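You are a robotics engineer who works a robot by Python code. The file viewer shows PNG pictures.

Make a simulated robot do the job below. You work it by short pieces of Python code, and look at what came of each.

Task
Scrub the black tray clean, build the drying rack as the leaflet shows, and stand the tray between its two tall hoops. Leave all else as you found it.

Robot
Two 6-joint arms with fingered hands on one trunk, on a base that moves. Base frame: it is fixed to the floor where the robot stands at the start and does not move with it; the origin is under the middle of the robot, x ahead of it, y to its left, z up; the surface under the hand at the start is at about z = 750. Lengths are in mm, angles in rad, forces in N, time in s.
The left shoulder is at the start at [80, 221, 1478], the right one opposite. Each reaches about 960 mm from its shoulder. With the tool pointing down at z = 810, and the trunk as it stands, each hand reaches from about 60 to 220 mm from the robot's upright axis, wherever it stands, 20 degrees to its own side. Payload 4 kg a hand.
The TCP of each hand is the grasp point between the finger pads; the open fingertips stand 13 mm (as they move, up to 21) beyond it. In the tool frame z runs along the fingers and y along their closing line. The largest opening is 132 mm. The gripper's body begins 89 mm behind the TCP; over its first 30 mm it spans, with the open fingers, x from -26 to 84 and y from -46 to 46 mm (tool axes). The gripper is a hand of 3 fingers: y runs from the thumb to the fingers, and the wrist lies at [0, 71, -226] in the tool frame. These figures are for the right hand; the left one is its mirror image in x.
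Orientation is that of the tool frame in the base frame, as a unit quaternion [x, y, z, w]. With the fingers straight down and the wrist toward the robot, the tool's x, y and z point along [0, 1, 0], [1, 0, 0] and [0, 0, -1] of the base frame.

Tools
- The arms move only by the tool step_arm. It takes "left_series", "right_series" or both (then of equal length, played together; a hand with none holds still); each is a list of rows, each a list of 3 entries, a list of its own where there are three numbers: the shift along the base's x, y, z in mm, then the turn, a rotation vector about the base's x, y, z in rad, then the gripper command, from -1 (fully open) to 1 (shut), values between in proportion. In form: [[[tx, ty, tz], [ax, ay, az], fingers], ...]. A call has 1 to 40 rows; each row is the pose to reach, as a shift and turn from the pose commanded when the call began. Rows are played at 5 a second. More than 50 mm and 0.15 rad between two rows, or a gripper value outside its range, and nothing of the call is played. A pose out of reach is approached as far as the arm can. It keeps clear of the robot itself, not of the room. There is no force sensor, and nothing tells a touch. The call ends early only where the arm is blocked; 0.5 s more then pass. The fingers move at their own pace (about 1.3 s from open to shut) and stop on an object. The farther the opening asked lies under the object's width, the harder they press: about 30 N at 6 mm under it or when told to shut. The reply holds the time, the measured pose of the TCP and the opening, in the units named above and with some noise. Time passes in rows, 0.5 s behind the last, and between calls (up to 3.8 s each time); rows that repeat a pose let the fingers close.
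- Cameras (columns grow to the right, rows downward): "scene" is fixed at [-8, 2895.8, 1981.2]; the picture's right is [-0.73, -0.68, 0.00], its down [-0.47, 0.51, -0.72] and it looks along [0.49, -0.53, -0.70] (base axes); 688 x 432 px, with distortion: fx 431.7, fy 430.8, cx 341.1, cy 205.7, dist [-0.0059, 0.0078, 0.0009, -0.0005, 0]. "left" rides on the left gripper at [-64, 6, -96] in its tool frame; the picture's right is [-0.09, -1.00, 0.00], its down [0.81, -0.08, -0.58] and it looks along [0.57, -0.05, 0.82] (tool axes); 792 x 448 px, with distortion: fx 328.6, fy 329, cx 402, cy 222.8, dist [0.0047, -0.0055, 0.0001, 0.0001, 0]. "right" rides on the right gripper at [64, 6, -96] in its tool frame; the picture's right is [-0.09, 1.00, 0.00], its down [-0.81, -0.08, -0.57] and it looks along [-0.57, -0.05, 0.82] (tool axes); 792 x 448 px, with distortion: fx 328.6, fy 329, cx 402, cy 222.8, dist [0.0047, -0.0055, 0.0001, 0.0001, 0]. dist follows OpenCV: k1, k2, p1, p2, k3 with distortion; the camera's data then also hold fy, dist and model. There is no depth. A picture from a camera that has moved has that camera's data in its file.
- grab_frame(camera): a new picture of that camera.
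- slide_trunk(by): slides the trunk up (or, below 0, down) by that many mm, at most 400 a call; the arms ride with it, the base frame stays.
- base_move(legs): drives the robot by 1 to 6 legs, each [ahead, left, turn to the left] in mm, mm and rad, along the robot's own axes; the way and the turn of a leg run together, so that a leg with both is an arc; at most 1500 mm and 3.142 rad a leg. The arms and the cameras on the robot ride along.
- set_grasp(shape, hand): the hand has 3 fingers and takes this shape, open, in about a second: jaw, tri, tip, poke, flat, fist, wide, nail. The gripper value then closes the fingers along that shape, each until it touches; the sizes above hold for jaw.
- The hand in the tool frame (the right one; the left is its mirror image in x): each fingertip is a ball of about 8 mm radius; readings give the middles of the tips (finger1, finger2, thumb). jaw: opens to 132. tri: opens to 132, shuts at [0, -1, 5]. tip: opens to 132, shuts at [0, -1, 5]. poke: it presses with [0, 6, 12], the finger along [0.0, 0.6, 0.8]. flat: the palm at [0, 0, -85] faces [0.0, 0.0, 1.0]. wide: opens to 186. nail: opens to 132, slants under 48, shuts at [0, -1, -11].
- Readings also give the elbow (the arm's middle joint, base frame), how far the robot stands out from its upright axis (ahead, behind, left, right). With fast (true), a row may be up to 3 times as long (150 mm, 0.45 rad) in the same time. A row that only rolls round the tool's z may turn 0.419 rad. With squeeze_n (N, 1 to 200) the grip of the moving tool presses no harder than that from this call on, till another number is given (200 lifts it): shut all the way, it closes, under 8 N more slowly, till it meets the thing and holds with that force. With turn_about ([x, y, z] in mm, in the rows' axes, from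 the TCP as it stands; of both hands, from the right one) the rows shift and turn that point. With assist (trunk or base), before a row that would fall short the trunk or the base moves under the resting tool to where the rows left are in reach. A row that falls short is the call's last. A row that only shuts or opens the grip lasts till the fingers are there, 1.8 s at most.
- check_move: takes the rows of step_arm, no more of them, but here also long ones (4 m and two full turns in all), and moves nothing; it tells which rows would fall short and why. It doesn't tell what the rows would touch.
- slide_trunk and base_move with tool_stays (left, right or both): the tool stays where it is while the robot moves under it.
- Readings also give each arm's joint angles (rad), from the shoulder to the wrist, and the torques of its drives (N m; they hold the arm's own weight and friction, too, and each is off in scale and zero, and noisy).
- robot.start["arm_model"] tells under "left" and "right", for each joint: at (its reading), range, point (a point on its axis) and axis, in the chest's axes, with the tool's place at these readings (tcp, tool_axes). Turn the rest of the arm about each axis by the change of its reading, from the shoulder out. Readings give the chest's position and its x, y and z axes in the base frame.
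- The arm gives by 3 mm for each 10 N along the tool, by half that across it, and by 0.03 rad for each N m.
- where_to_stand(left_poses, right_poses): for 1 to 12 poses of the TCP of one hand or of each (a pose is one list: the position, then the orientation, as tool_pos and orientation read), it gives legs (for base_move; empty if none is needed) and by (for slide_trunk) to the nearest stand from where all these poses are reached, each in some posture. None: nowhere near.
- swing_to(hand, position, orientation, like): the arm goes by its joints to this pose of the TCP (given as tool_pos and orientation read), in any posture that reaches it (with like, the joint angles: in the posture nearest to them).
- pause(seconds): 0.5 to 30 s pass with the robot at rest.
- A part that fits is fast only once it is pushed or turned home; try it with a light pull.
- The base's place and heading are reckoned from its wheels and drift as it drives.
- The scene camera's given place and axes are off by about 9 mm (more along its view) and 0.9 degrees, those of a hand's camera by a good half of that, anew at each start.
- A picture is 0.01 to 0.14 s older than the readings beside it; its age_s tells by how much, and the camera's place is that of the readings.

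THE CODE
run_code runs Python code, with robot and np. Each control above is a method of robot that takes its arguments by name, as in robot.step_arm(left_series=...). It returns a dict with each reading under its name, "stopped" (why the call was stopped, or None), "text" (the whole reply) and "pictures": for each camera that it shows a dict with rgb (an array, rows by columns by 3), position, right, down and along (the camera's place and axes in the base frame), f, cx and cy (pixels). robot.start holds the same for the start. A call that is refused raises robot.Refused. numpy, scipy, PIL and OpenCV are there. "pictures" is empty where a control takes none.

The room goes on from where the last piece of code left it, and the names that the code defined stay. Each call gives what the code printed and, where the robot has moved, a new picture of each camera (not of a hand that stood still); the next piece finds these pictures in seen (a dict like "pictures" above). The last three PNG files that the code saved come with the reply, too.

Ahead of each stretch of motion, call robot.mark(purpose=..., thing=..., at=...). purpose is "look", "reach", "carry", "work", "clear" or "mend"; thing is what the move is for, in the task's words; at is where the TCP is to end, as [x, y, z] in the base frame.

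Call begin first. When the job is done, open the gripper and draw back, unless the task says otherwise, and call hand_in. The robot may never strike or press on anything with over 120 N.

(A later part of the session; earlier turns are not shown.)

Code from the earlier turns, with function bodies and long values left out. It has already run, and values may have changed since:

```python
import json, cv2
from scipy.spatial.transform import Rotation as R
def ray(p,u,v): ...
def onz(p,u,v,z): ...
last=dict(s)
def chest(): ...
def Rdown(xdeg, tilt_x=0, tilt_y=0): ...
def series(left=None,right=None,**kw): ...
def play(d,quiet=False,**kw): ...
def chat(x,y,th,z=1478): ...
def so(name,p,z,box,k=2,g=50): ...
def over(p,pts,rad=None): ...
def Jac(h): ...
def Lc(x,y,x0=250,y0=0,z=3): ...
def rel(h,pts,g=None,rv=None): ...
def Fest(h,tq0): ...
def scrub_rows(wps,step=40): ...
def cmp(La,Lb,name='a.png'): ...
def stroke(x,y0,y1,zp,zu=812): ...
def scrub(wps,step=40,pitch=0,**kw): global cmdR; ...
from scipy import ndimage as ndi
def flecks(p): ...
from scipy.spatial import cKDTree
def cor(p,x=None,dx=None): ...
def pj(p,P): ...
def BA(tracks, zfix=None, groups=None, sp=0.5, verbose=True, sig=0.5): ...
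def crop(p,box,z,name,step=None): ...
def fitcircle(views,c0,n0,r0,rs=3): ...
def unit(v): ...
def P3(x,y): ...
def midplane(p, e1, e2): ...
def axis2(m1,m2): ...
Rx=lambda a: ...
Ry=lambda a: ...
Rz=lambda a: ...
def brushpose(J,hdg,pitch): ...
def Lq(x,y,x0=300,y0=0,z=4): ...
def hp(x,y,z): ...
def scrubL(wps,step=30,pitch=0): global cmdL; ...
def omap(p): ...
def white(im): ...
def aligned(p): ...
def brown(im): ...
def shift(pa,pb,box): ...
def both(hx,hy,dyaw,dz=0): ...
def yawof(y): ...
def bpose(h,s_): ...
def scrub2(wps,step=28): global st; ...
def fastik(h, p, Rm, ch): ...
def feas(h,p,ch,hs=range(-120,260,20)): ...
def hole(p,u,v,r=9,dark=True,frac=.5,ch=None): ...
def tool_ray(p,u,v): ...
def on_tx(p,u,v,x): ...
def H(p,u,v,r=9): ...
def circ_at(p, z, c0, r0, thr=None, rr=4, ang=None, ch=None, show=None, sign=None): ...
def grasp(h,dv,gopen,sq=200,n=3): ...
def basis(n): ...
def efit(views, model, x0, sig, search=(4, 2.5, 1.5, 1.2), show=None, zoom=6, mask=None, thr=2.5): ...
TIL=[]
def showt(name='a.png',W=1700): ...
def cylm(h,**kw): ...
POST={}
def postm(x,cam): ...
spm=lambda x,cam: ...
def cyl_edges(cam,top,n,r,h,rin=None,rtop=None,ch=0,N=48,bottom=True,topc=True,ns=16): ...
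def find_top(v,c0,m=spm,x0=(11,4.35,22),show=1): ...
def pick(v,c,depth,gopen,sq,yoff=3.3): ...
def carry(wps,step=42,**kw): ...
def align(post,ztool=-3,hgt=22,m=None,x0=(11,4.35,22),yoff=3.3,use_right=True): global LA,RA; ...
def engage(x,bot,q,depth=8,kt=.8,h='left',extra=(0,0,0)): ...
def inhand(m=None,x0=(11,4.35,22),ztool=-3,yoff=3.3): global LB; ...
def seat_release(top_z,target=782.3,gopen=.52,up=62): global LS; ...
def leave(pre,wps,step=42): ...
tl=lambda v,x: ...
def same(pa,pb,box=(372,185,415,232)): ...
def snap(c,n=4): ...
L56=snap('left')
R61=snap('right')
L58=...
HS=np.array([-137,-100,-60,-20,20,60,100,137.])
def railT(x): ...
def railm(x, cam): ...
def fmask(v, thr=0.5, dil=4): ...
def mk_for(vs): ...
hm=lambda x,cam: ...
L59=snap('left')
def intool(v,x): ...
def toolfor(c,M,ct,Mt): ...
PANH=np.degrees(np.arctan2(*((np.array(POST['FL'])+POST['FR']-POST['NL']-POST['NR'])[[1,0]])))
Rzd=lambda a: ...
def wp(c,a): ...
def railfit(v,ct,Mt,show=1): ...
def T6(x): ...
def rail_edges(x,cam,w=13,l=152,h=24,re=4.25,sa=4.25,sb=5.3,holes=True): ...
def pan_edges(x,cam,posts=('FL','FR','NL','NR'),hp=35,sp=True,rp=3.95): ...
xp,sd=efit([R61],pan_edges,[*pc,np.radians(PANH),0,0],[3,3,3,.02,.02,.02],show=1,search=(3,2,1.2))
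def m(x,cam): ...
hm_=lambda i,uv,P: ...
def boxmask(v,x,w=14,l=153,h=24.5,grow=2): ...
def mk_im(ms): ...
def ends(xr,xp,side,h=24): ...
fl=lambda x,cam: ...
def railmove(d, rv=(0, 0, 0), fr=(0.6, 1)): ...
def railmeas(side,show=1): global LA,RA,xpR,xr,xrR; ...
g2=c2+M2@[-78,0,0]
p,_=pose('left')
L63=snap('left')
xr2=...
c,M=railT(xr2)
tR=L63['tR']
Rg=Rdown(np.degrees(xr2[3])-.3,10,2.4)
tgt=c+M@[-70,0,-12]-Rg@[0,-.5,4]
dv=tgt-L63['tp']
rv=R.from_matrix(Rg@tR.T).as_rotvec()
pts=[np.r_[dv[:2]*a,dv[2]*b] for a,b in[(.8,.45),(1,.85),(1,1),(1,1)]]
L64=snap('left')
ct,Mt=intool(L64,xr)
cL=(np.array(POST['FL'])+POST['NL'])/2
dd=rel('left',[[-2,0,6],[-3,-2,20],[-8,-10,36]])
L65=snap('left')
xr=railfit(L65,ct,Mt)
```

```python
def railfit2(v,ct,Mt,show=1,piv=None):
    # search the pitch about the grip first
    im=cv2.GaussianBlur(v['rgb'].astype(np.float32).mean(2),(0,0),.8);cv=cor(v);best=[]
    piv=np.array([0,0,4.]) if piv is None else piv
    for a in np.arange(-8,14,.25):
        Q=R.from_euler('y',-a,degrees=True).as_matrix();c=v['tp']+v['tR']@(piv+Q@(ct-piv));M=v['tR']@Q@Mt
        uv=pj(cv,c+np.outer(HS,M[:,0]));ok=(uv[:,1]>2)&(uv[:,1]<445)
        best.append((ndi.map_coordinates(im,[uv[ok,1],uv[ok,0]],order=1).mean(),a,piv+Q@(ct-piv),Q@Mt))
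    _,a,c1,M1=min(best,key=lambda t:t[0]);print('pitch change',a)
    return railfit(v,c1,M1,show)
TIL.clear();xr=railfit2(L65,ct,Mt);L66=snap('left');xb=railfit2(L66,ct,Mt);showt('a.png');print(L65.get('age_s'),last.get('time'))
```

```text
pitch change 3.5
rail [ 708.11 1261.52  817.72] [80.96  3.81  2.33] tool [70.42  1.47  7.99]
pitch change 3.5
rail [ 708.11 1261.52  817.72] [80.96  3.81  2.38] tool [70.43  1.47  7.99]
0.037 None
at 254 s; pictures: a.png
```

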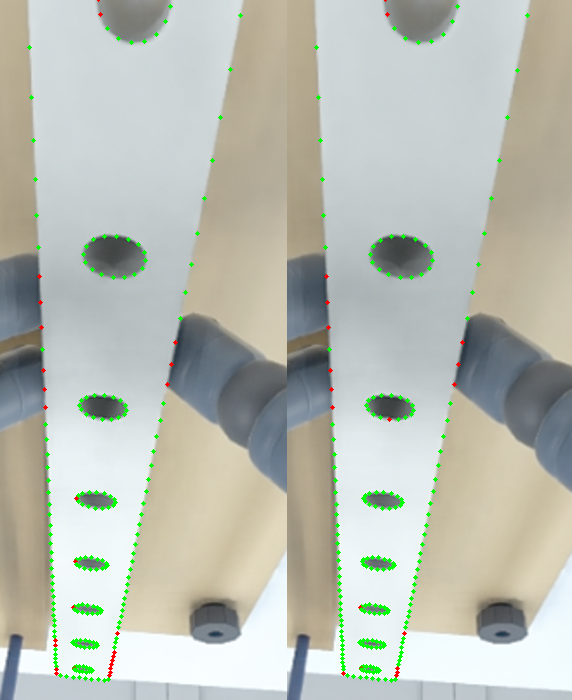

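```python
ct,Mt=intool(L66,xb)
wps=[wp([672,1235,835],80.5),wp([652,1200,842],78)]
print(wps[-1][0],wps[-1][1][:,2])
carry(wps,step=36);L67=snap('left');TIL.clear();xr=railfit2(L67,ct,Mt);showt('a.png');print(last['left_fingertips'])
```

```text
[ 634.94 1131.8   832.86] [ 0.12  0.22 -0.97]
left [ 637.4 1131.1  834.9] head 77.7 z [0.133, 0.218, -0.967] gap 22.0 q [0.428, -0.021, 0.0, 1.602, -0.511, -2.011, -0.522] tq [-0.51, 8.27, -0.18, 6.75, -0.35, -0.6, -0.01]
pitch change 0.25
rail [ 652.51 1200.9   843.56] [77.98  0.   -0.56] tool [70.46  1.28  8.42]
[[-11.9, 19.6, 5.0], [12.4, 19.0, 5.0], [0.2, -17.1, 2.3]]
at 256 s; pictures: scene, left, a.png
```

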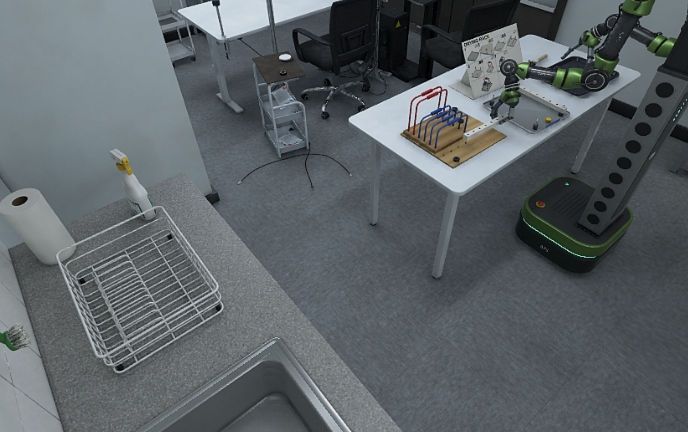

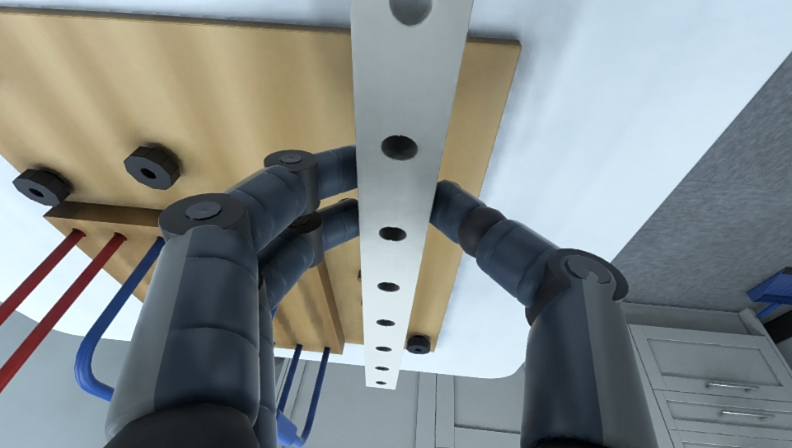

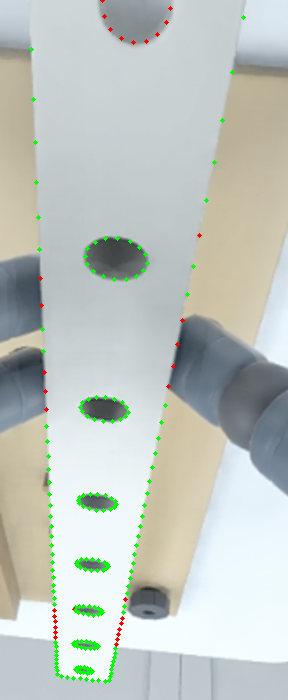

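```python
ct,Mt=intool(L67,xr)
W=[([648,1125,851],68),([662,1040,859],44),([656,965,860],6),([cL[0],cL[1],851],PANH)]
prev=(xr[:3],np.degrees(xr[3]));md=1e9
for w_ in W:
    for t in np.linspace(0,1,20):
        c=np.array(prev[0])*(1-t)+np.array(w_[0])*t;a=np.radians(prev[1]*(1-t)+w_[1]*t)
        pts=c[:2]+np.outer(np.linspace(0,152,10),[np.cos(a),np.sin(a)]);hp=np.array([745.5,1240])+np.outer(np.linspace(0,200,20),[.171,.985])
        md=min(md,cKDTree(hp).query(pts)[0].min())
    prev=w_
print(md)
wps=[wp(*w_) for w_ in W]
dd=series(left=wps,step=40,astep=.11);t=robot.check_move(**dd)['text'];print(len(dd['left_series']),t)
if t.startswith('every') and md>30:
    play(dd);L68=snap('left');R65=snap('right');TIL.clear();xr=railfit2(L68,ct,Mt);crop(R65,(230,130,600,360),4,'b.png')
```

```text
20.466814787231936
16 left hand would fall short: row 2, 3 (row 2: joint 5 at its end (1 is at the shoulder); short by 41.0 mm and 0.087 rad; another posture of the arm reaches the last pose; with assist the robot looks for a place from which the rows are in reach)
left fingertips at the last pose, as now bent (base frame): [[566.0, 936.0, 835.0], [588.0, 931.0, 841.0], [586.0, 968.0, 837.0]]
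at 256 s; pictures: scene
```

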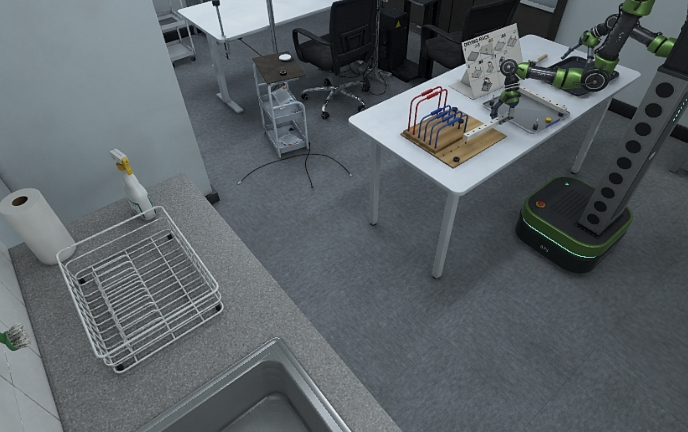

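```python
def wp(c,a,roll=0,pitch=0): 
    t,Rt=toolfor(np.array(c,float),R.from_euler('ZYX',[a,pitch,roll],degrees=True).as_matrix(),ct,Mt);return (t,Rt,1)
def clear_hoop(W):
    prev=(xr[:3],np.degrees(xr[3]));md=1e9
    for w_ in W:
        for t in np.linspace(0,1,20):
            c=np.array(prev[0])*(1-t)+np.array(w_[0])*t;a=np.radians(prev[1]*(1-t)+w_[1]*t)
            pts=c[:2]+np.outer(np.linspace(0,152,10),[np.cos(a),np.sin(a)]);hp=np.array([745.5,1240])+np.outer(np.linspace(0,200,20),[.171,.985])
            md=min(md,cKDTree(hp).query(pts)[0].min())
        prev=w_
    return md
ch=chest()
for ro in(-10,10):
    t,Rt,_=wp([640,1125,851],68,ro);print(ro,Rt[:,2],fastik('left',t,Rt,ch))
W=[([645,1140,850],68,-9),([650,1040,860],45,-9),([652,965,860],6,-2),([cL[0],cL[1],851],PANH)]
print(clear_hoop(W));wps=[wp(*w_) for w_ in W]
dd=series(left=wps,step=40,astep=.11);t=robot.check_move(**dd)['text'];print(len(dd['left_series']),t)
```

```text
-10 [ 0.31  0.13 -0.94] (array([ 0.29, -0.23,  0.  ,  1.84, -0.42, -1.89, -0.5 ]), np.float64(2.8035398965744536e-12))
10 [ 0.    0.26 -0.97] (array([ 0.23, -0.1 ,  0.  ,  1.61, -0.59, -2.01, -0.56]), np.float64(40.225342903124584))
22.348499523014024
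17 every row is in reach
left fingertips at the last pose, as now bent (base frame): [[566.0, 936.0, 835.0], [588.0, 931.0, 841.0], [586.0, 968.0, 837.0]]
at 256 s; pictures: scene
```

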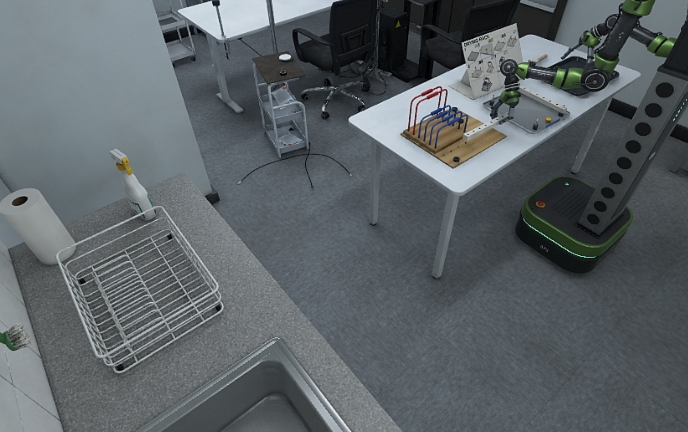

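```python
W=[([640,1135,851],72,-11),([642,1050,860],56,-13),([650,975,861],14,-4),([cL[0],cL[1],851],PANH)]
md=clear_hoop(W);wps=[wp(*w_) for w_ in W]
dd=series(left=wps,step=40,astep=.115);t=robot.check_move(**dd)['text'];print(md,len(dd['left_series']),t)
if t.startswith('every') and md>32:
    play(dd);L68=snap('left');R65=snap('right');TIL.clear();xr=railfit2(L68,ct,Mt);crop(R65,(230,130,600,360),4,'b.png')
```

```text
39.249325130315746 17 every row is in reach
left fingertips at the last pose, as now bent (base frame): [[566.0, 936.0, 835.0], [588.0, 931.0, 841.0], [586.0, 968.0, 837.0]]
left [579.6 952.3 842.8] head -14.2 z [0.218, -0.126, -0.968] gap 21.9 q [-0.112, -0.471, 0.0, 1.997, -0.654, -1.349, -1.377] tq [-0.69, 0.96, -0.33, 7.02, -0.35, 0.19, 0.0]
pitch change 1.25
rail [647.39 934.72 849.06] [-14.13   1.3   -0.37] tool [70.12  0.85  9.96]
at 260 s; pictures: scene, left, b.png
```

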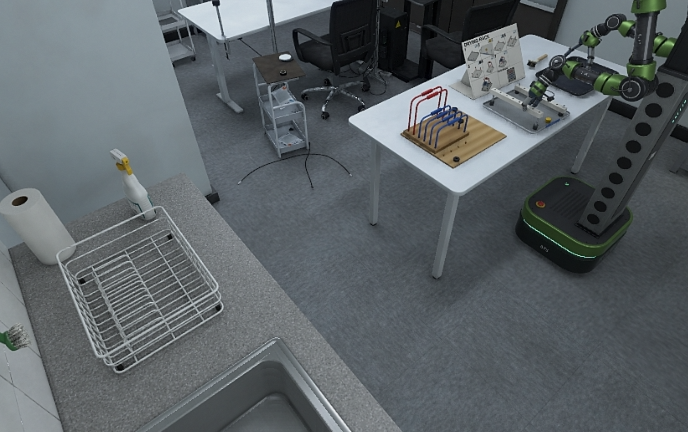

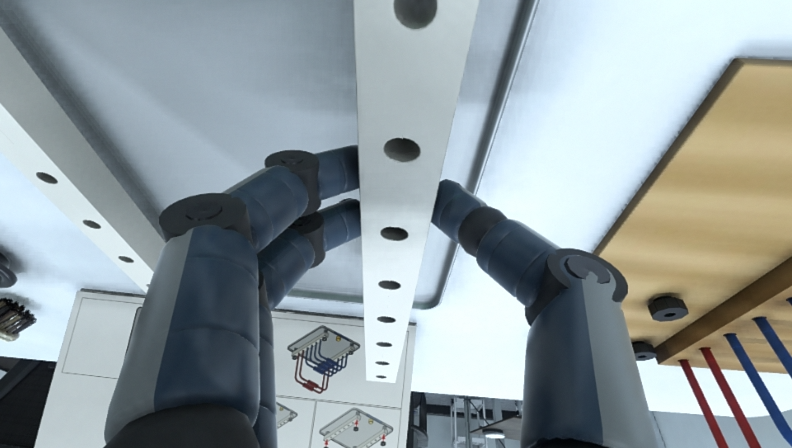

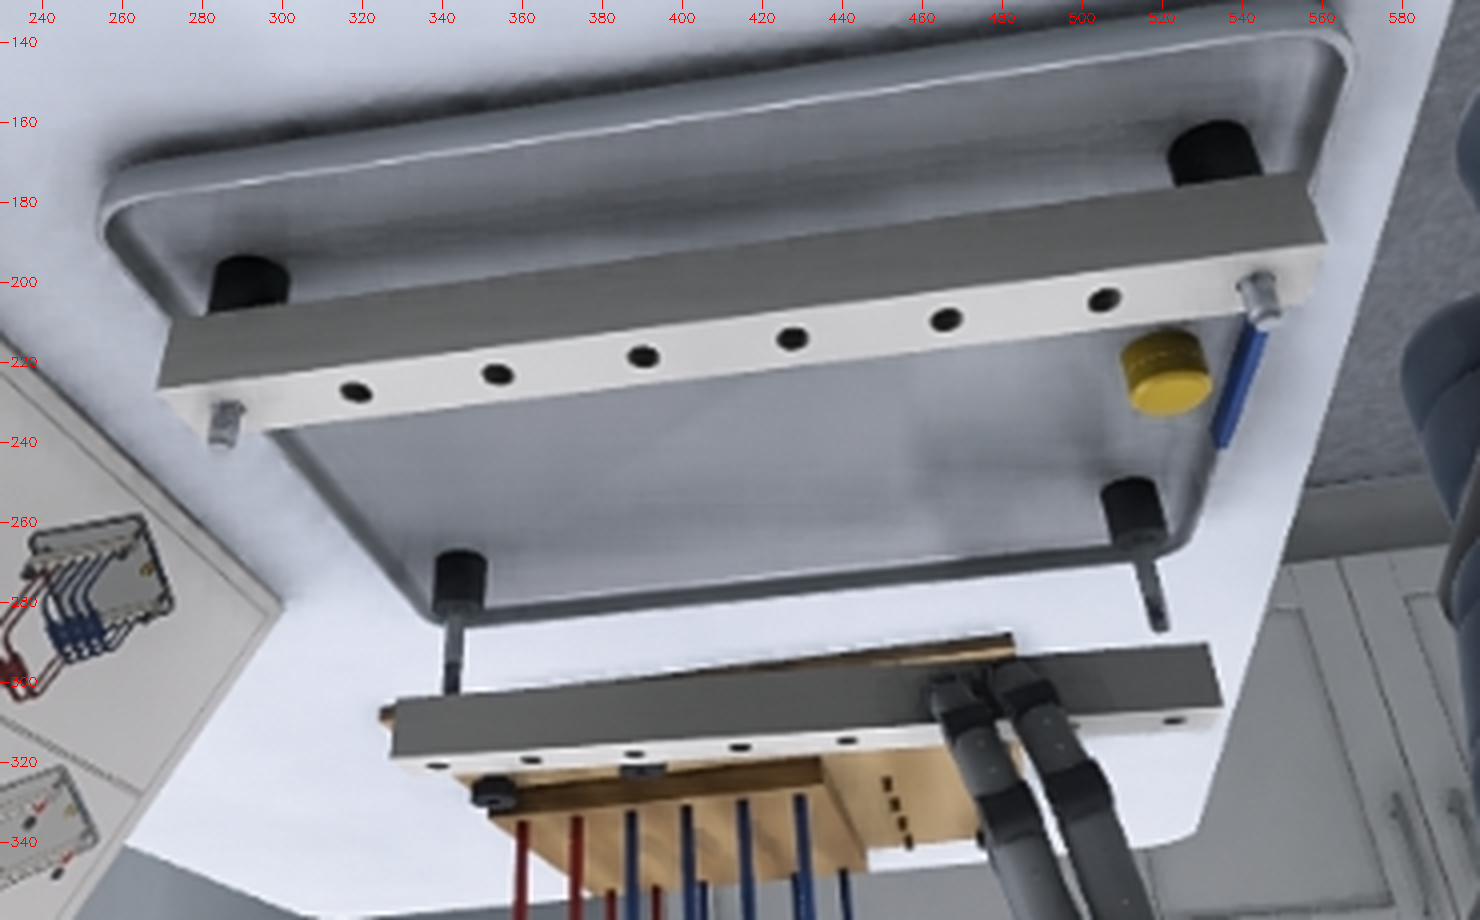

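```python
ct,Mt=intool(L68,xr)
def comp(xp,loc):
    c,M=T6(xp);cl,Ml=T6(loc);return np.r_[c+M@cl,R.from_matrix(M@Ml).as_euler('ZYX')]
def joint(LA,RA,xr,xp0,show=1,gmask=(455,505)):
    cL_=cor(LA)['position']
    def model(x,cam):
        left=np.linalg.norm(cam-cL_)<1
        r1=comp(x[:6],[x[18],-100+x[19],-11.3+x[20],x[21],0,0])
        P1,T1=rail_edges(r1,cam,w=13.05,l=152,h=23.7);P2,T2=rail_edges(x[6:12],cam,w=13.05,l=152,h=23.7)
        P=[P2,P1];T=[T2,T1]
        if not left:
            a,b=pan_edges(x[:6],cam);P.append(a);T.append(b)
        P=np.vstack(P);T=np.vstack(T)
        if left:
            Q=R.from_rotvec(x[12:15]).as_matrix();P=cL_+(P-cL_)@Q.T+x[15:18];T=T@Q.T
        return P,T
    x0=np.r_[xp0,xr[:6],np.zeros(10)]
    sig=[3,3,3,.02,.02,.02, 4,4,4,.02,.02,.03, .008,.008,.006,2.5,2.5,2, .25,.25,.5,.001]
    # start values: each view alone
    hm_=lambda i,uv,P:(uv[:,0]<gmask[0])|(uv[:,0]>gmask[1])
    r2,_=efit([RA],lambda x,cam:rail_edges(x,cam,w=13.05,l=152,h=23.7),xr[:6],[4,4,4,.02,.02,.03],search=(5,3,2,1.2),mask=hm_)
    r1=comp(xp0,[0,-100,-11.3,0,0,0]);b1=boxmask(RA,r1,grow=1);b2=boxmask(RA,r2,grow=1)
    xp1,_=efit([RA],pan_edges,xp0,[3,3,3,.02,.02,.02],search=(5,3,2,1.2),mask=mk_im([b1|b2]))
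    print('right alone',end=' ');ends(r2,xp1,1)
    x0[:6]=xp1;x0[6:12]=r2
    c2,M2=T6(r2);cl,Ml=T6(xr);Q=Ml@M2.T;x0[12:15]=R.from_matrix(Q).as_rotvec();x0[15:18]=cl-cL_-Q@(c2-cL_)
    fm=fmask(LA);n2=len(rail_edges(r2,cor(RA)['position'])[0]);n1=len(rail_edges(r1,cor(RA)['position'])[0])
    def mk(i,uv,P):
        u=np.clip(uv[:,0].round().astype(int),0,791);v=np.clip(uv[:,1].round().astype(int),0,447);k=np.arange(len(uv))
        if i==1: return ~fm[v,u]&((P-cL_)@LA['along']>20)
        return np.where(k<n2,hm_(0,uv,P),np.where(k<n2+n1,True,~(b1|b2)[v,u]))
    xs=x0.copy();xs[12:18]=0
    x,sd=efit([RA,LA],lambda y,cam:model(y,cam),x0,np.array(sig)*np.r_[np.ones(12),np.ones(6)*2,np.ones(4)],search=(6,4,2.5,1.5,1.2),show=show,mask=mk)
    print('dL',np.degrees(x[12:15]),x[15:18],'r1',x[18:22],'sd rail',sd[6:9],np.degrees(sd[9]));return x,ends(x[6:12],x[:6],1)
TIL.clear();xj,e=joint(L68,R65,xr,xp);showt('a.png')
```

```text
right alone far end [ 2.4  -2.21  5.83] near end [ 2.49  1.95 11.2 ] roll 0.50
dL [-0.14 -0.08  0.13] [-0.34  0.81  0.05] r1 [-0.05  0.06 -0.4  -0.  ] sd rail [0.11 0.3  0.11] 0.06711656095145328
far end [ 2.48 -2.22  5.8 ] near end [ 2.56  1.11 11.55] roll 0.31
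at 260 s; pictures: a.png
```

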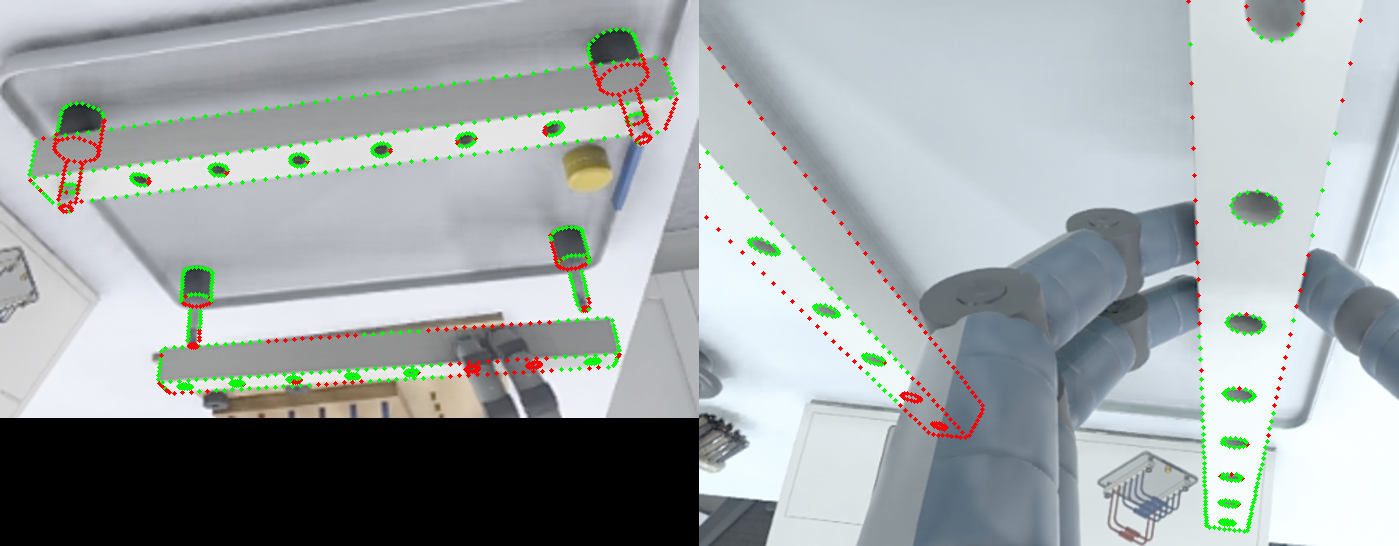

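```python
railmove([-2.5,.5,-5.2],[-.2,-1.3,.65])
LA=snap('left');RA=snap('right');TIL.clear();xr=railfit2(LA,ct,Mt,show=0);ct,Mt=intool(LA,xr);xj,e=joint(LA,RA,xr,xp);showt('a.png');crop(RA,(310,240,550,340),6,'b.png')
```

```text
F [ 1.44 -0.98 -1.  ]
pitch change 0.0
rail [646.17 936.19 844.6 ] [-13.33   0.05  -0.82] tool [70.11  0.83  9.94]
right alone far end [-0.    0.65  2.64] near end [-0.    1.48  2.65] roll -0.20
dL [-0.11 -0.09  0.14] [0.81 0.48 0.84] r1 [-0.05  0.06 -0.37 -0.  ] sd rail [0.11 0.29 0.11] 0.06682981114407507
far end [0.09 1.07 2.48] near end [0.09 0.79 2.88] roll -0.32
at 261 s; pictures: scene, left, a.png, b.png
```

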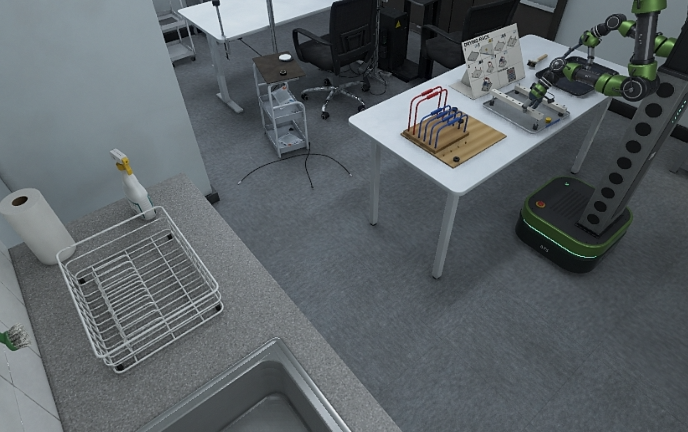

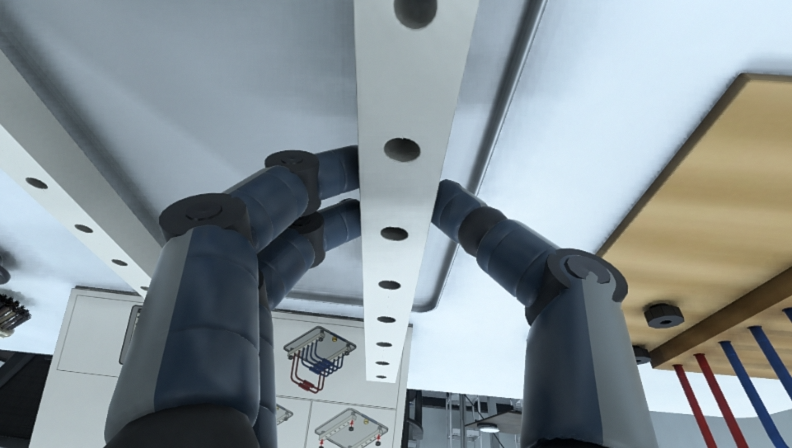

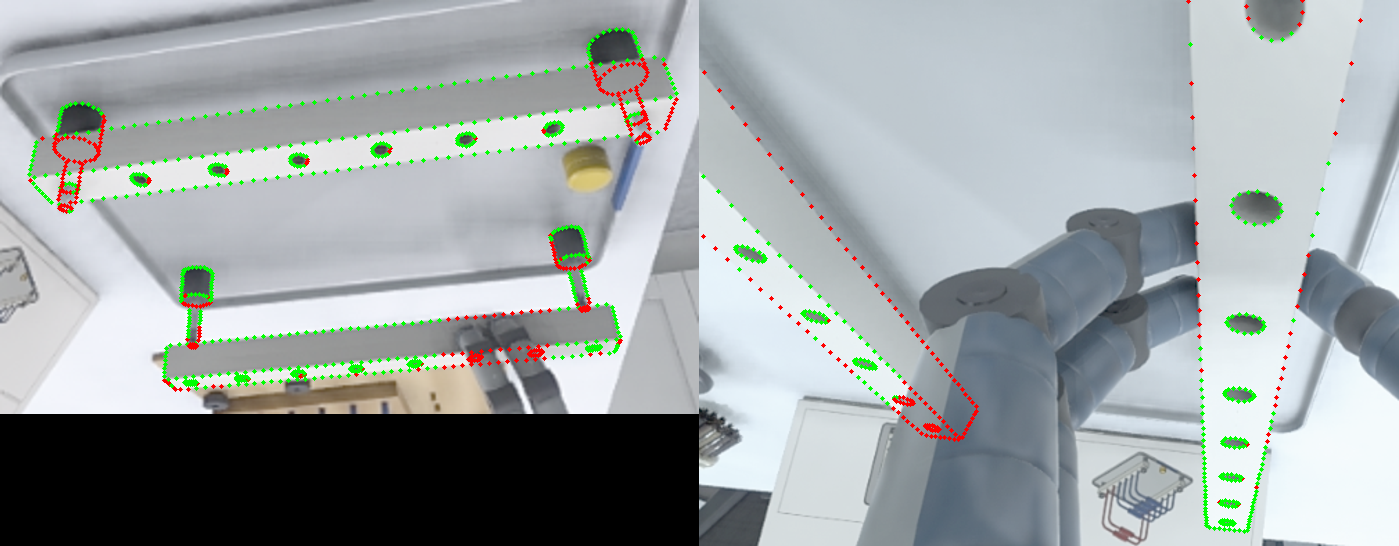

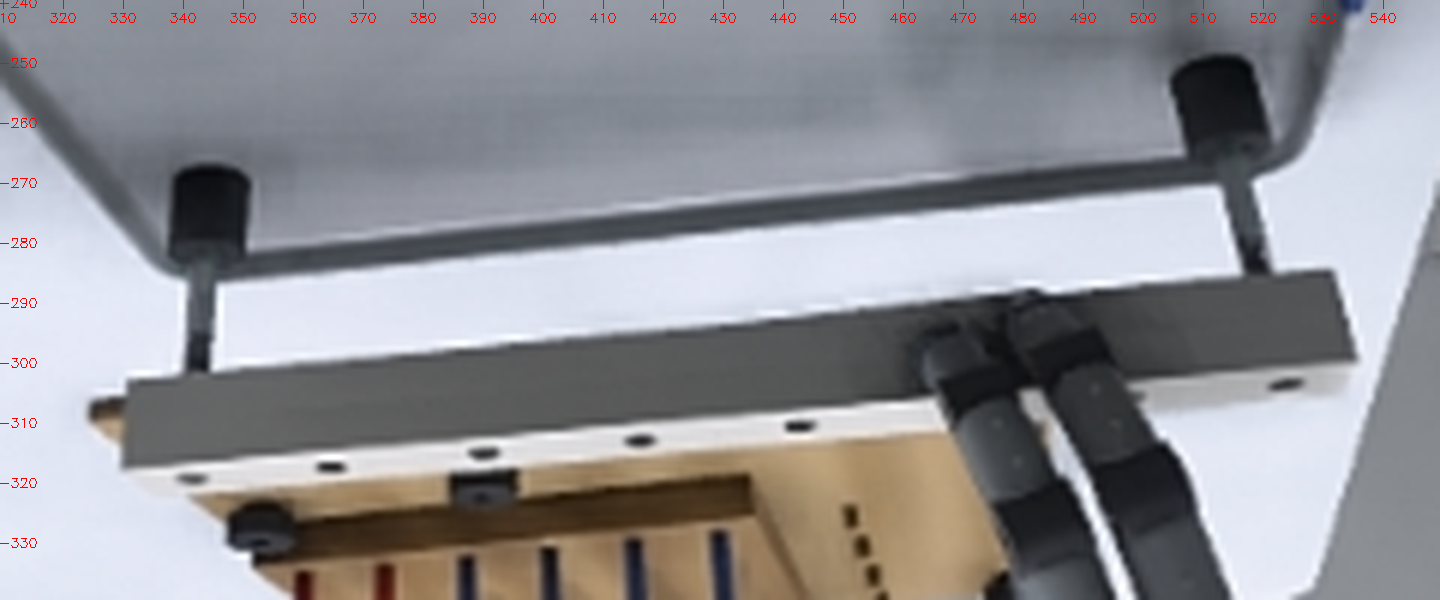

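```python
railmove([0,-.9,-9.8],[.3,0,0],fr=(.2,.45,.7,1))
LA=snap('left');RA=snap('right');TIL.clear();xr=railfit2(LA,ct,Mt,show=0);xj,e=joint(LA,RA,xr,xp,show=0);crop(RA,(310,240,550,340),6,'b.png')
```

```text
F [-0.84  3.15  2.  ]
pitch change 0.5
rail [646.   935.95 831.38] [-13.49   0.59  -0.85] tool [70.05  0.75 10.73]
right alone far end [-0.21 -0.31 -9.91] near end [-0.2   0.18 -7.13] roll -0.71
dL [ 0.03 -0.08  0.16] [ 1.1   1.05 -1.23] r1 [-0.02  0.03 -0.41 -0.  ] sd rail [0.11 0.28 0.11] 0.06675863104519617
far end [-0.26 -0.67 -9.8 ] near end [-0.25 -0.1  -6.97] roll -0.75
at 262 s; pictures: scene, left, b.png
```

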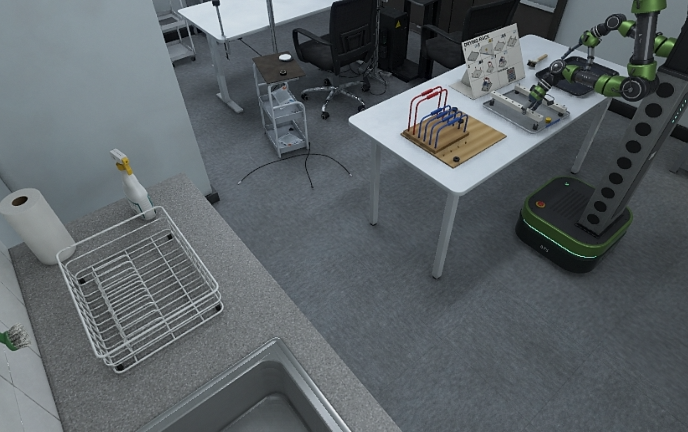

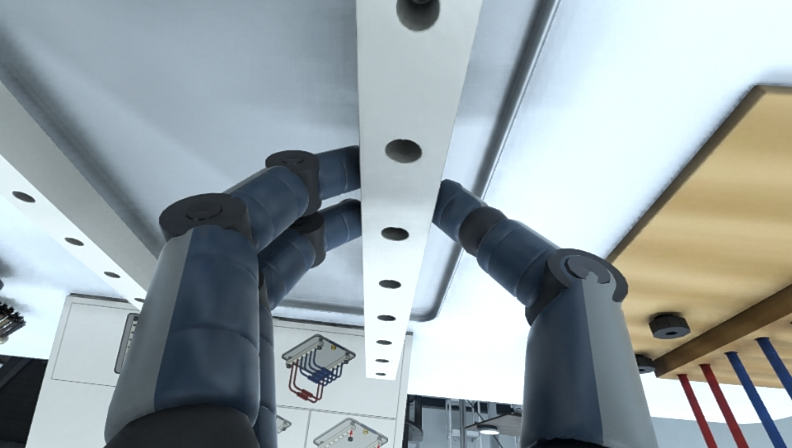

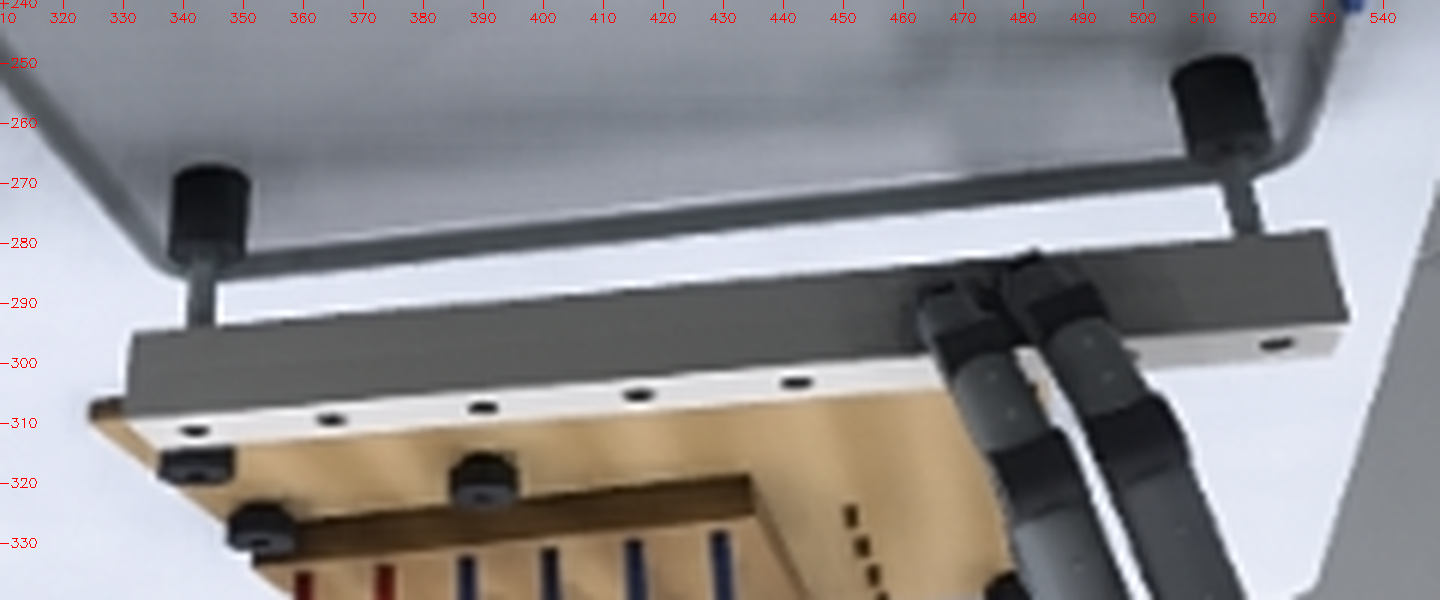

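```python
ct,Mt=intool(LA,xr)
railmove([.2,.3,-27],[.6,-.6,0],fr=(.3,.62,.88,1))
LA=snap('left');RA=snap('right');TIL.clear();xr=railfit2(LA,ct,Mt,show=0);xj,e=joint(LA,RA,xr,xp,show=0);crop(RA,(310,220,550,320),6,'b.png');L69=LA
```

```text
F [-1.8  -1.41  2.84]
pitch change 0.25
rail [644.58 935.14 806.97] [-13.5    0.37   0.87] tool [70.34  1.18 10.76]
right alone far end [  0.05   0.11 -35.31] near end [  0.05   0.26 -33.79] roll 1.14
dL [-0.18 -0.11 -0.02] [-0.11  1.79 -0.28] r1 [-0.13  0.01 -0.4   0.  ] sd rail [0.11 0.3  0.14] 0.07688392810621772
far end [  0.02  -0.23 -35.16] near end [  0.03  -0.12 -33.41] roll 1.19
at 264 s; pictures: scene, left, b.png
```

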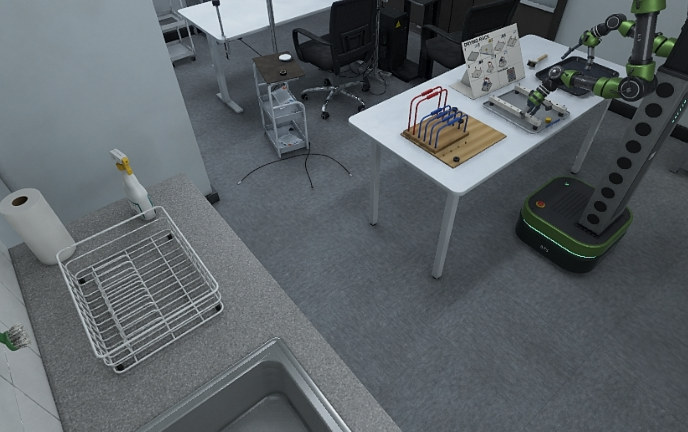

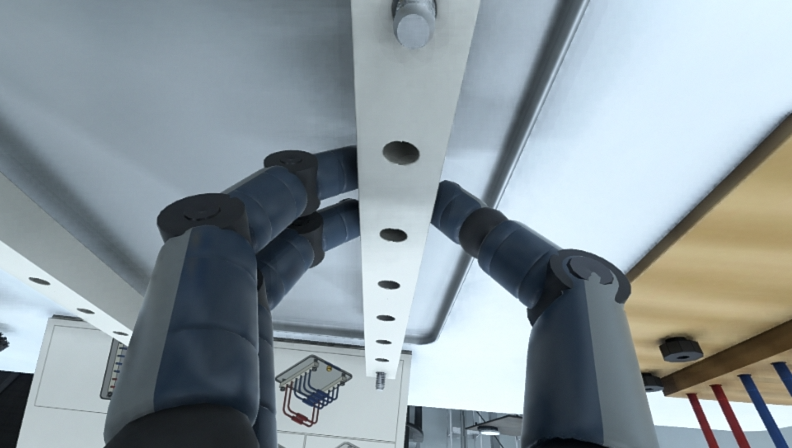

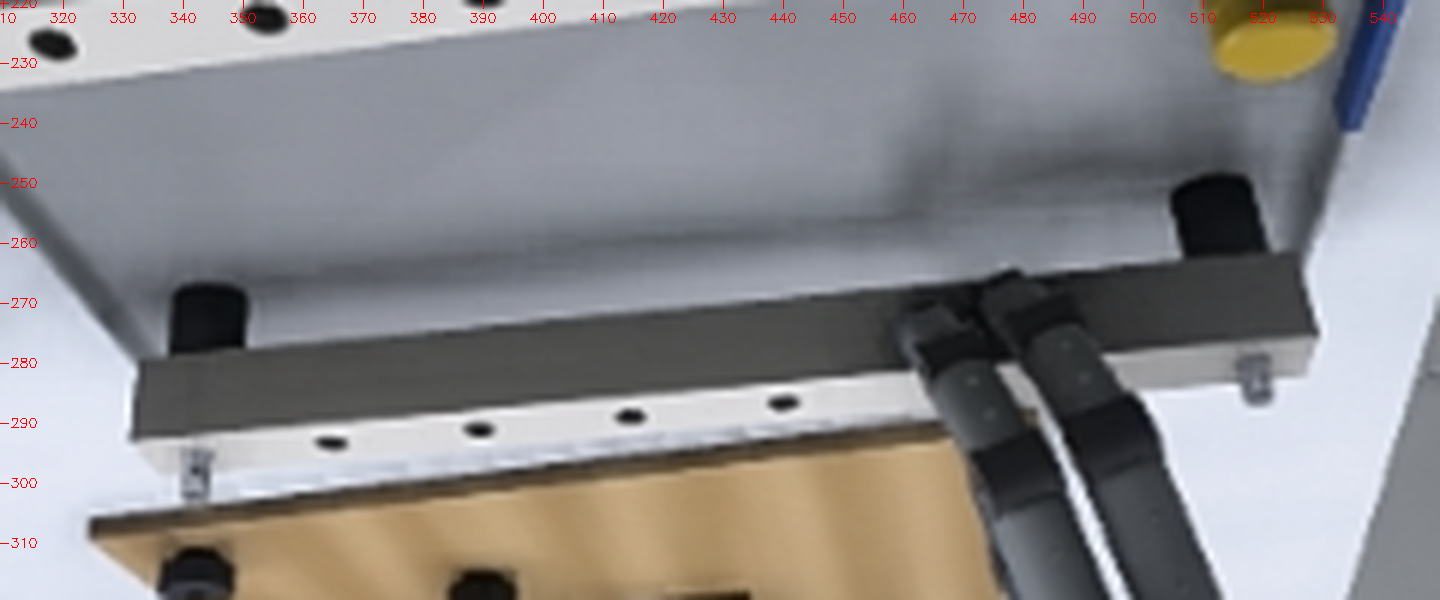

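```python
def hrange(h,p,ch,tx=0,ty=0,lo=-150,hi=300,st=10):
    s='';
    for a in range(lo,hi,st):
        q,e=fastik(h,np.array(p,float),Rdown(a,tx,ty),ch);s+=('#' if e<1 and abs(q[5])<1.97 else '+' if e<1 else '.')
    return s
print('        '+''.join('%-5d'%a for a in range(-150,300,50)))
for z in(1430,1470,1520,1585):
    ch=chat(201.3,760,-.16,z)
    for k in POST: print(z,k,hrange('left',[*POST[k][:2],818],ch))
    for k,n_ in enumerate([(811.5,1157.6),(915,1169),(892,1083.7),(663,1412)]): print(z,'n%d'%(k+1),hrange('left',[*n_,772],ch))
```

```text
-150 -100 -50  0    50   100  150  200  250  
1430 FL #####.############+..........############.###
1430 FR ###.############+.........#############.#####
1430 NL ######.##########+.............+##########.##
1430 NR #.##########+.............+##########.#######
1430 n1 ########.############...........############.
1430 n2 .....###.###.............................###.
1430 n3 #######.#######.....................#######.#
1430 n4 ..#########.#########.................#######
1470 FL #####.###############+...++##############.###
1470 FR ###.###################################.#####
1470 NL ######.############...........+###########.##
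1470 NR #.###########+...........############.#######
1470 n1 ########.#########.................#########.
1470 n2 .............................................
1470 n3 ...####.####...........................####.#
1470 n4 .....######.######.......................####
1520 FL #####.###################################.###
1520 FR ###.#############.........#############.#####
1520 NL ######.##############+......+#############.##
1520 NR #.#############+.......##############.#######
1520 n1 ...#####.#####.........................#####.
1520 n2 .............................................
1520 n3 .............................................
1520 n4 .............................................
1585 FL #####.#########..................########.###
1585 FR ###.#######.....................#######.#####
1585 NL ######.###################################.##
1585 NR #.###################################.#######
1585 n1 .............................................
1585 n2 .............................................
1585 n3 .............................................
1585 n4 .............................................
at 264 s; pictures: none, as the robot has not moved
```

```python
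def nutm(x,cam):
    # x: top(3), tilt(2), R, bore, h, phase
    n=unit([x[3],x[4],1]);u=unit(np.cross([0,1,0],n));v=np.cross(n,u);top=np.array(x[:3]);P=[];T=[]
    a=x[8]+np.arange(11)*np.pi/5;V=x[5]*(np.outer(np.cos(a),u)+np.outer(np.sin(a),v));fr=np.array([.2,.4,.6,.8])[:,None]
    w=cam-top;az=np.arctan2(w@v,w@u)
    for i in range(10):
        P.append(top+V[i]*(1-fr)+V[i+1]*fr);T.append(np.tile(unit(V[i+1]-V[i]),(4,1)))
    i0=int(np.round((az-NPH[0]-np.pi/10)/(np.pi/5)))
    for i in(i0-1,i0,i0+1):
        i%=10;P.append(top-x[7]*n+V[i]*(1-fr)+V[i+1]*fr);T.append(np.tile(unit(V[i+1]-V[i]),(4,1)))
    b=np.linspace(0,2*np.pi,24,endpoint=False);P.append(top+x[6]*(np.outer(np.cos(b),u)+np.outer(np.sin(b),v)));T.append(np.outer(-np.sin(b),u)+np.outer(np.cos(b),v))
    return np.vstack(P),np.vstack(T)
NPH=[0.]
def nutfit(v,c0,sig=(2,2,.01,1e-4,1e-4,.3,.3,1),dims=(14.5,4.2,14.5),show=1,mask=None,tilt=(0,0),rad=14):
    vs=v if isinstance(v,list) else [v];v=vs[0]
    c0=np.array(c0,float);uv=pj(cor(v),c0)[0];c1=onz(cor(v),*hole(v,*uv,rad)[:2],c0[2]) if rad else c0
    im=cv2.GaussianBlur(np.sqrt(v['rgb'].astype(np.float32)/255).mean(2),(0,0),.7);gm=np.hypot(cv2.Sobel(im,-1,1,0),cv2.Sobel(im,-1,0,1));best=[]
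    for ph in np.linspace(0,np.pi/5,12,endpoint=False):
        NPH[0]=ph;q=pj(cor(v),nutm(np.r_[c1,tilt,dims,ph],cor(v)['position'])[0][:52]);best.append((np.sqrt(ndi.map_coordinates(gm,[q[:,1],q[:,0]],order=1)).sum(),ph))
    NPH[0]=max(best)[1]
    x,sd=efit(vs,nutm,np.r_[c1,tilt,dims,NPH[0]],[*sig,.1],show=show,search=(3,2,1.2),mask=mask);return x
TIL.clear()
for v in(L64,L63,L65,L56): print(nutfit(v,[811.5,1157.6,775.5]))
showt('a.png');crop(L64,(0,30,150,160),7,'b.png')
```

```text
[ 812.67 1158.82  775.5     0.      0.     14.53    4.31   14.41    0.45]
[ 810.56 1158.79  775.5     0.      0.     14.44    4.22   14.59    0.44]
[ 808.71 1157.73  775.5     0.      0.     14.33    4.2    14.29    0.24]
[ 812.   1155.88  775.5     0.      0.     14.49    4.85   14.24    0.44]
at 264 s; pictures: a.png, b.png
```

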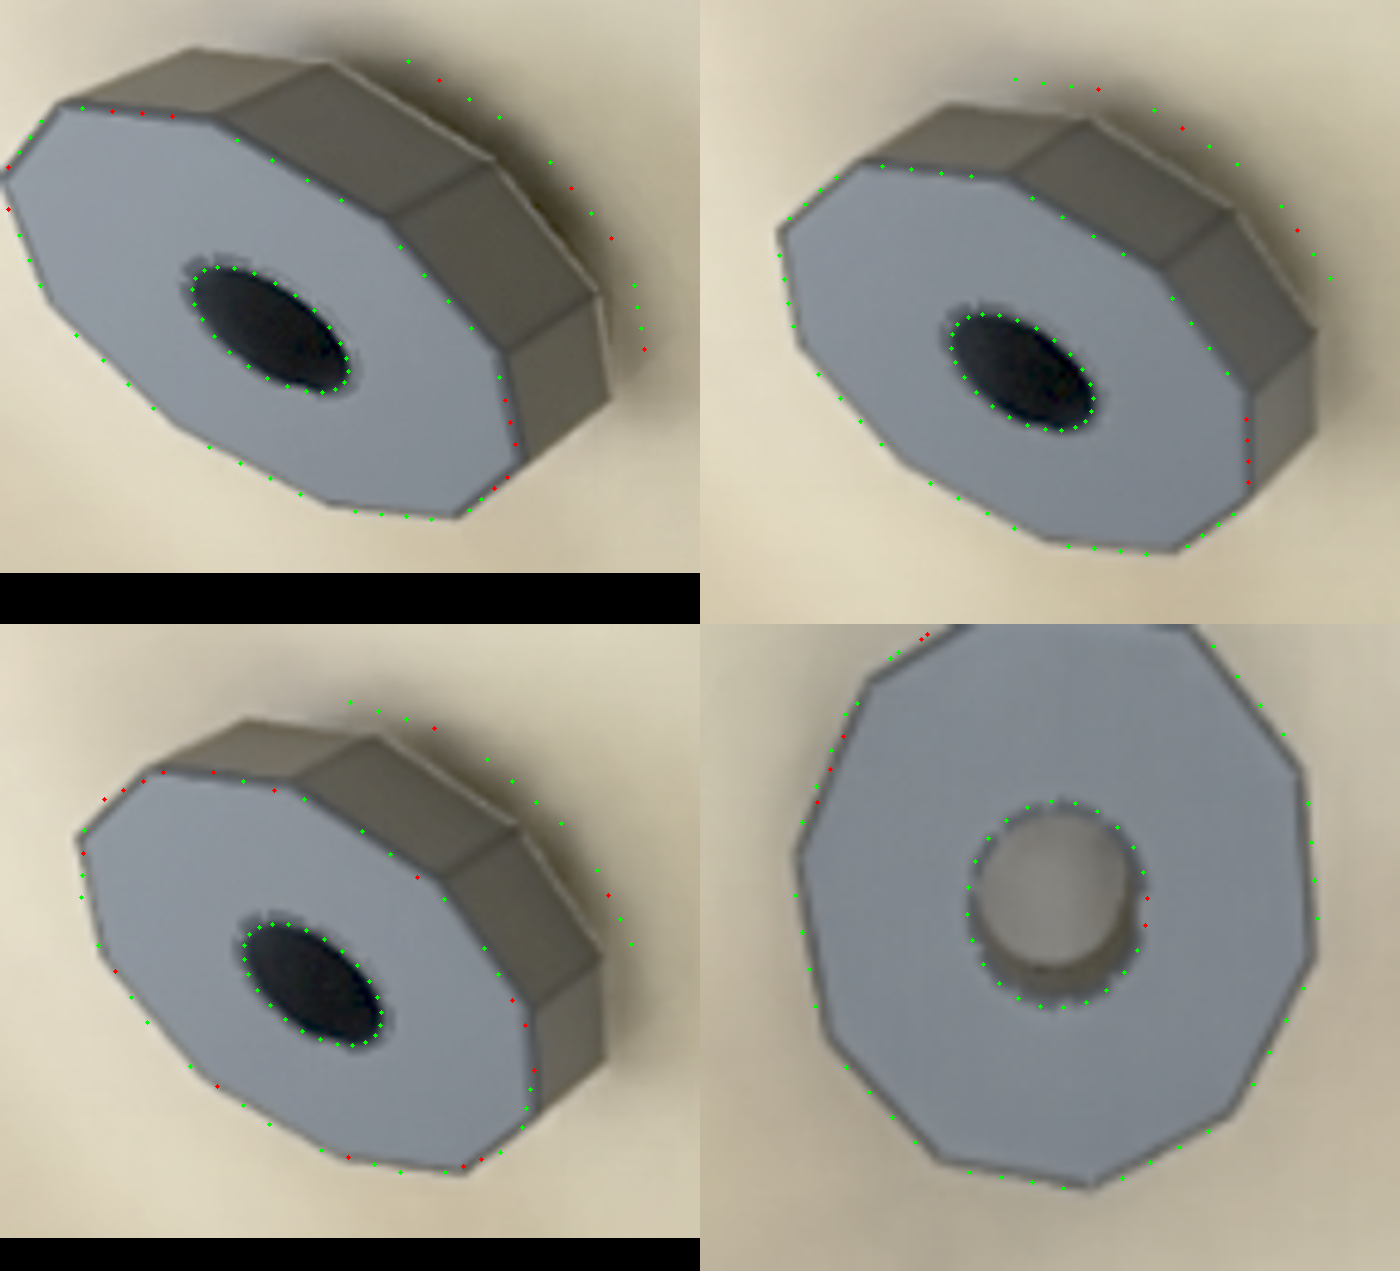

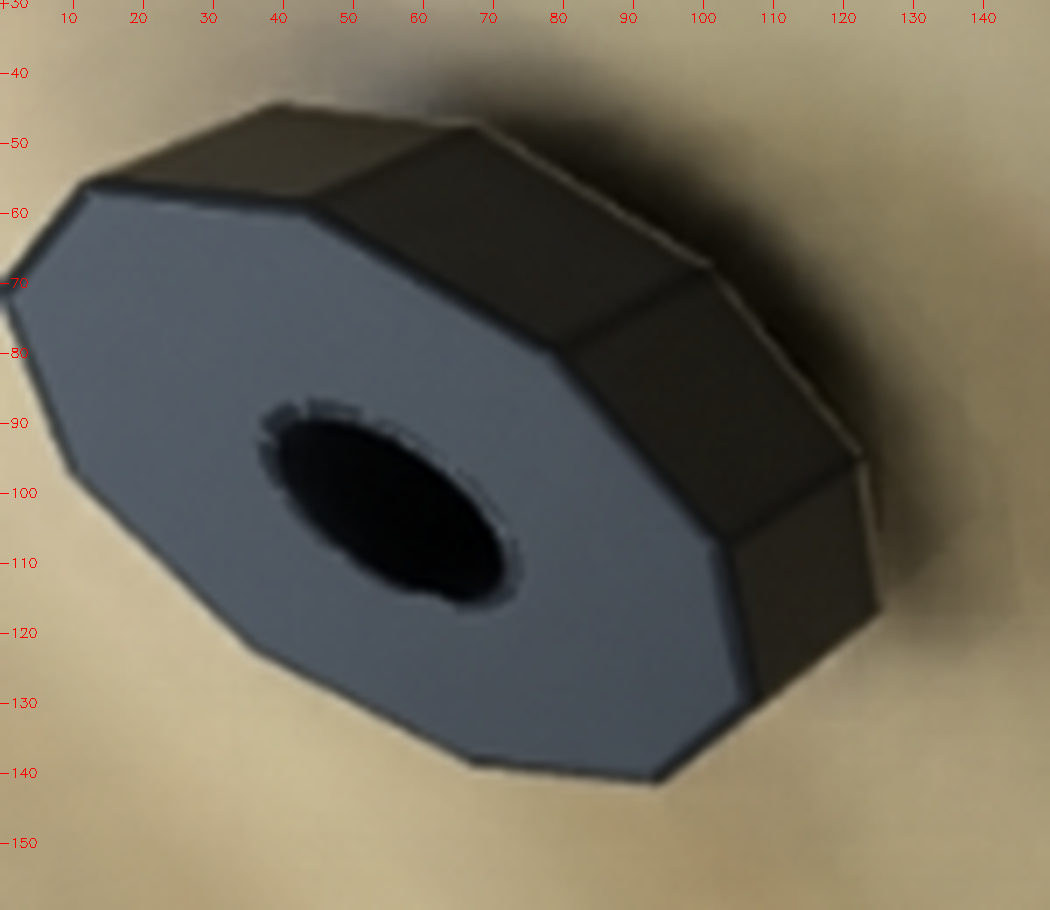

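```python
TIL.clear()
for v in(L64,L63,L65): print(nutfit(v,[811.5,1157.6,775.5],dims=(14.4,4.3,10)))
showt('a.png')
def toolpt(v,u,w,xpl):
    cv=cor(v);d=ray(cv,u,w);o=v['tR'].T@(cv['position']-v['tp']);d=v['tR'].T@d;return o+d*(xpl-o[0])/d[0]
for nm,v,pts in[('gap52',L58,[((160,217),-22),((243,158),-21),((612,280),-11),((660,300),-9),((112,232),-20),((520,235),-4)]),('gap46',L63,[((168,216),-22),((257,158),-21),((610,275),-11),((660,298),-9),((121,228),-20)]),('gap22',L59,[((208,210),-22),((297,159),-21),((590,268),-11),((632,290),-9),((164,220),-20),((486,230),-4),((105,440),-15),((655,440),-3)])]:
    print(nm,[np.round(toolpt(v,*uv,x_),0).tolist() for uv,x_ in pts])
crop(R61,(480,330,620,448),7,'b.png')
```

```text
[ 812.66 1158.83  775.5     0.      0.     14.53    4.31   10.73    0.44]
[ 810.56 1158.8   775.5     0.      0.     14.45    4.23    9.7     0.44]
[ 808.74 1157.76  775.5     0.      0.     14.3     4.21    9.63    0.42]
Traceback (most recent call last):
  File "code139", line 8, in <module>
    print(nm,[np.round(toolpt(v,*uv,x_),0).tolist() for uv,x_ in pts])
                       ~~~~~~^^^^^^^^^^
  File "code139", line 6, in toolpt
    cv=cor(v);d=ray(cv,u,w);o=v['tR'].T@(cv['position']-v['tp']);d=v['tR'].T@d;return o+d*(xpl-o[0])/d[0]
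                                                                   ~~~~~~~~~^~
ValueError: matmul: Input operand 1 has a mismatch in its core dimension 0, with gufunc signature (n?,k),(k,m?)->(n?,m?) (size 2 is different from 3)
at 264 s; pictures: a.png
```

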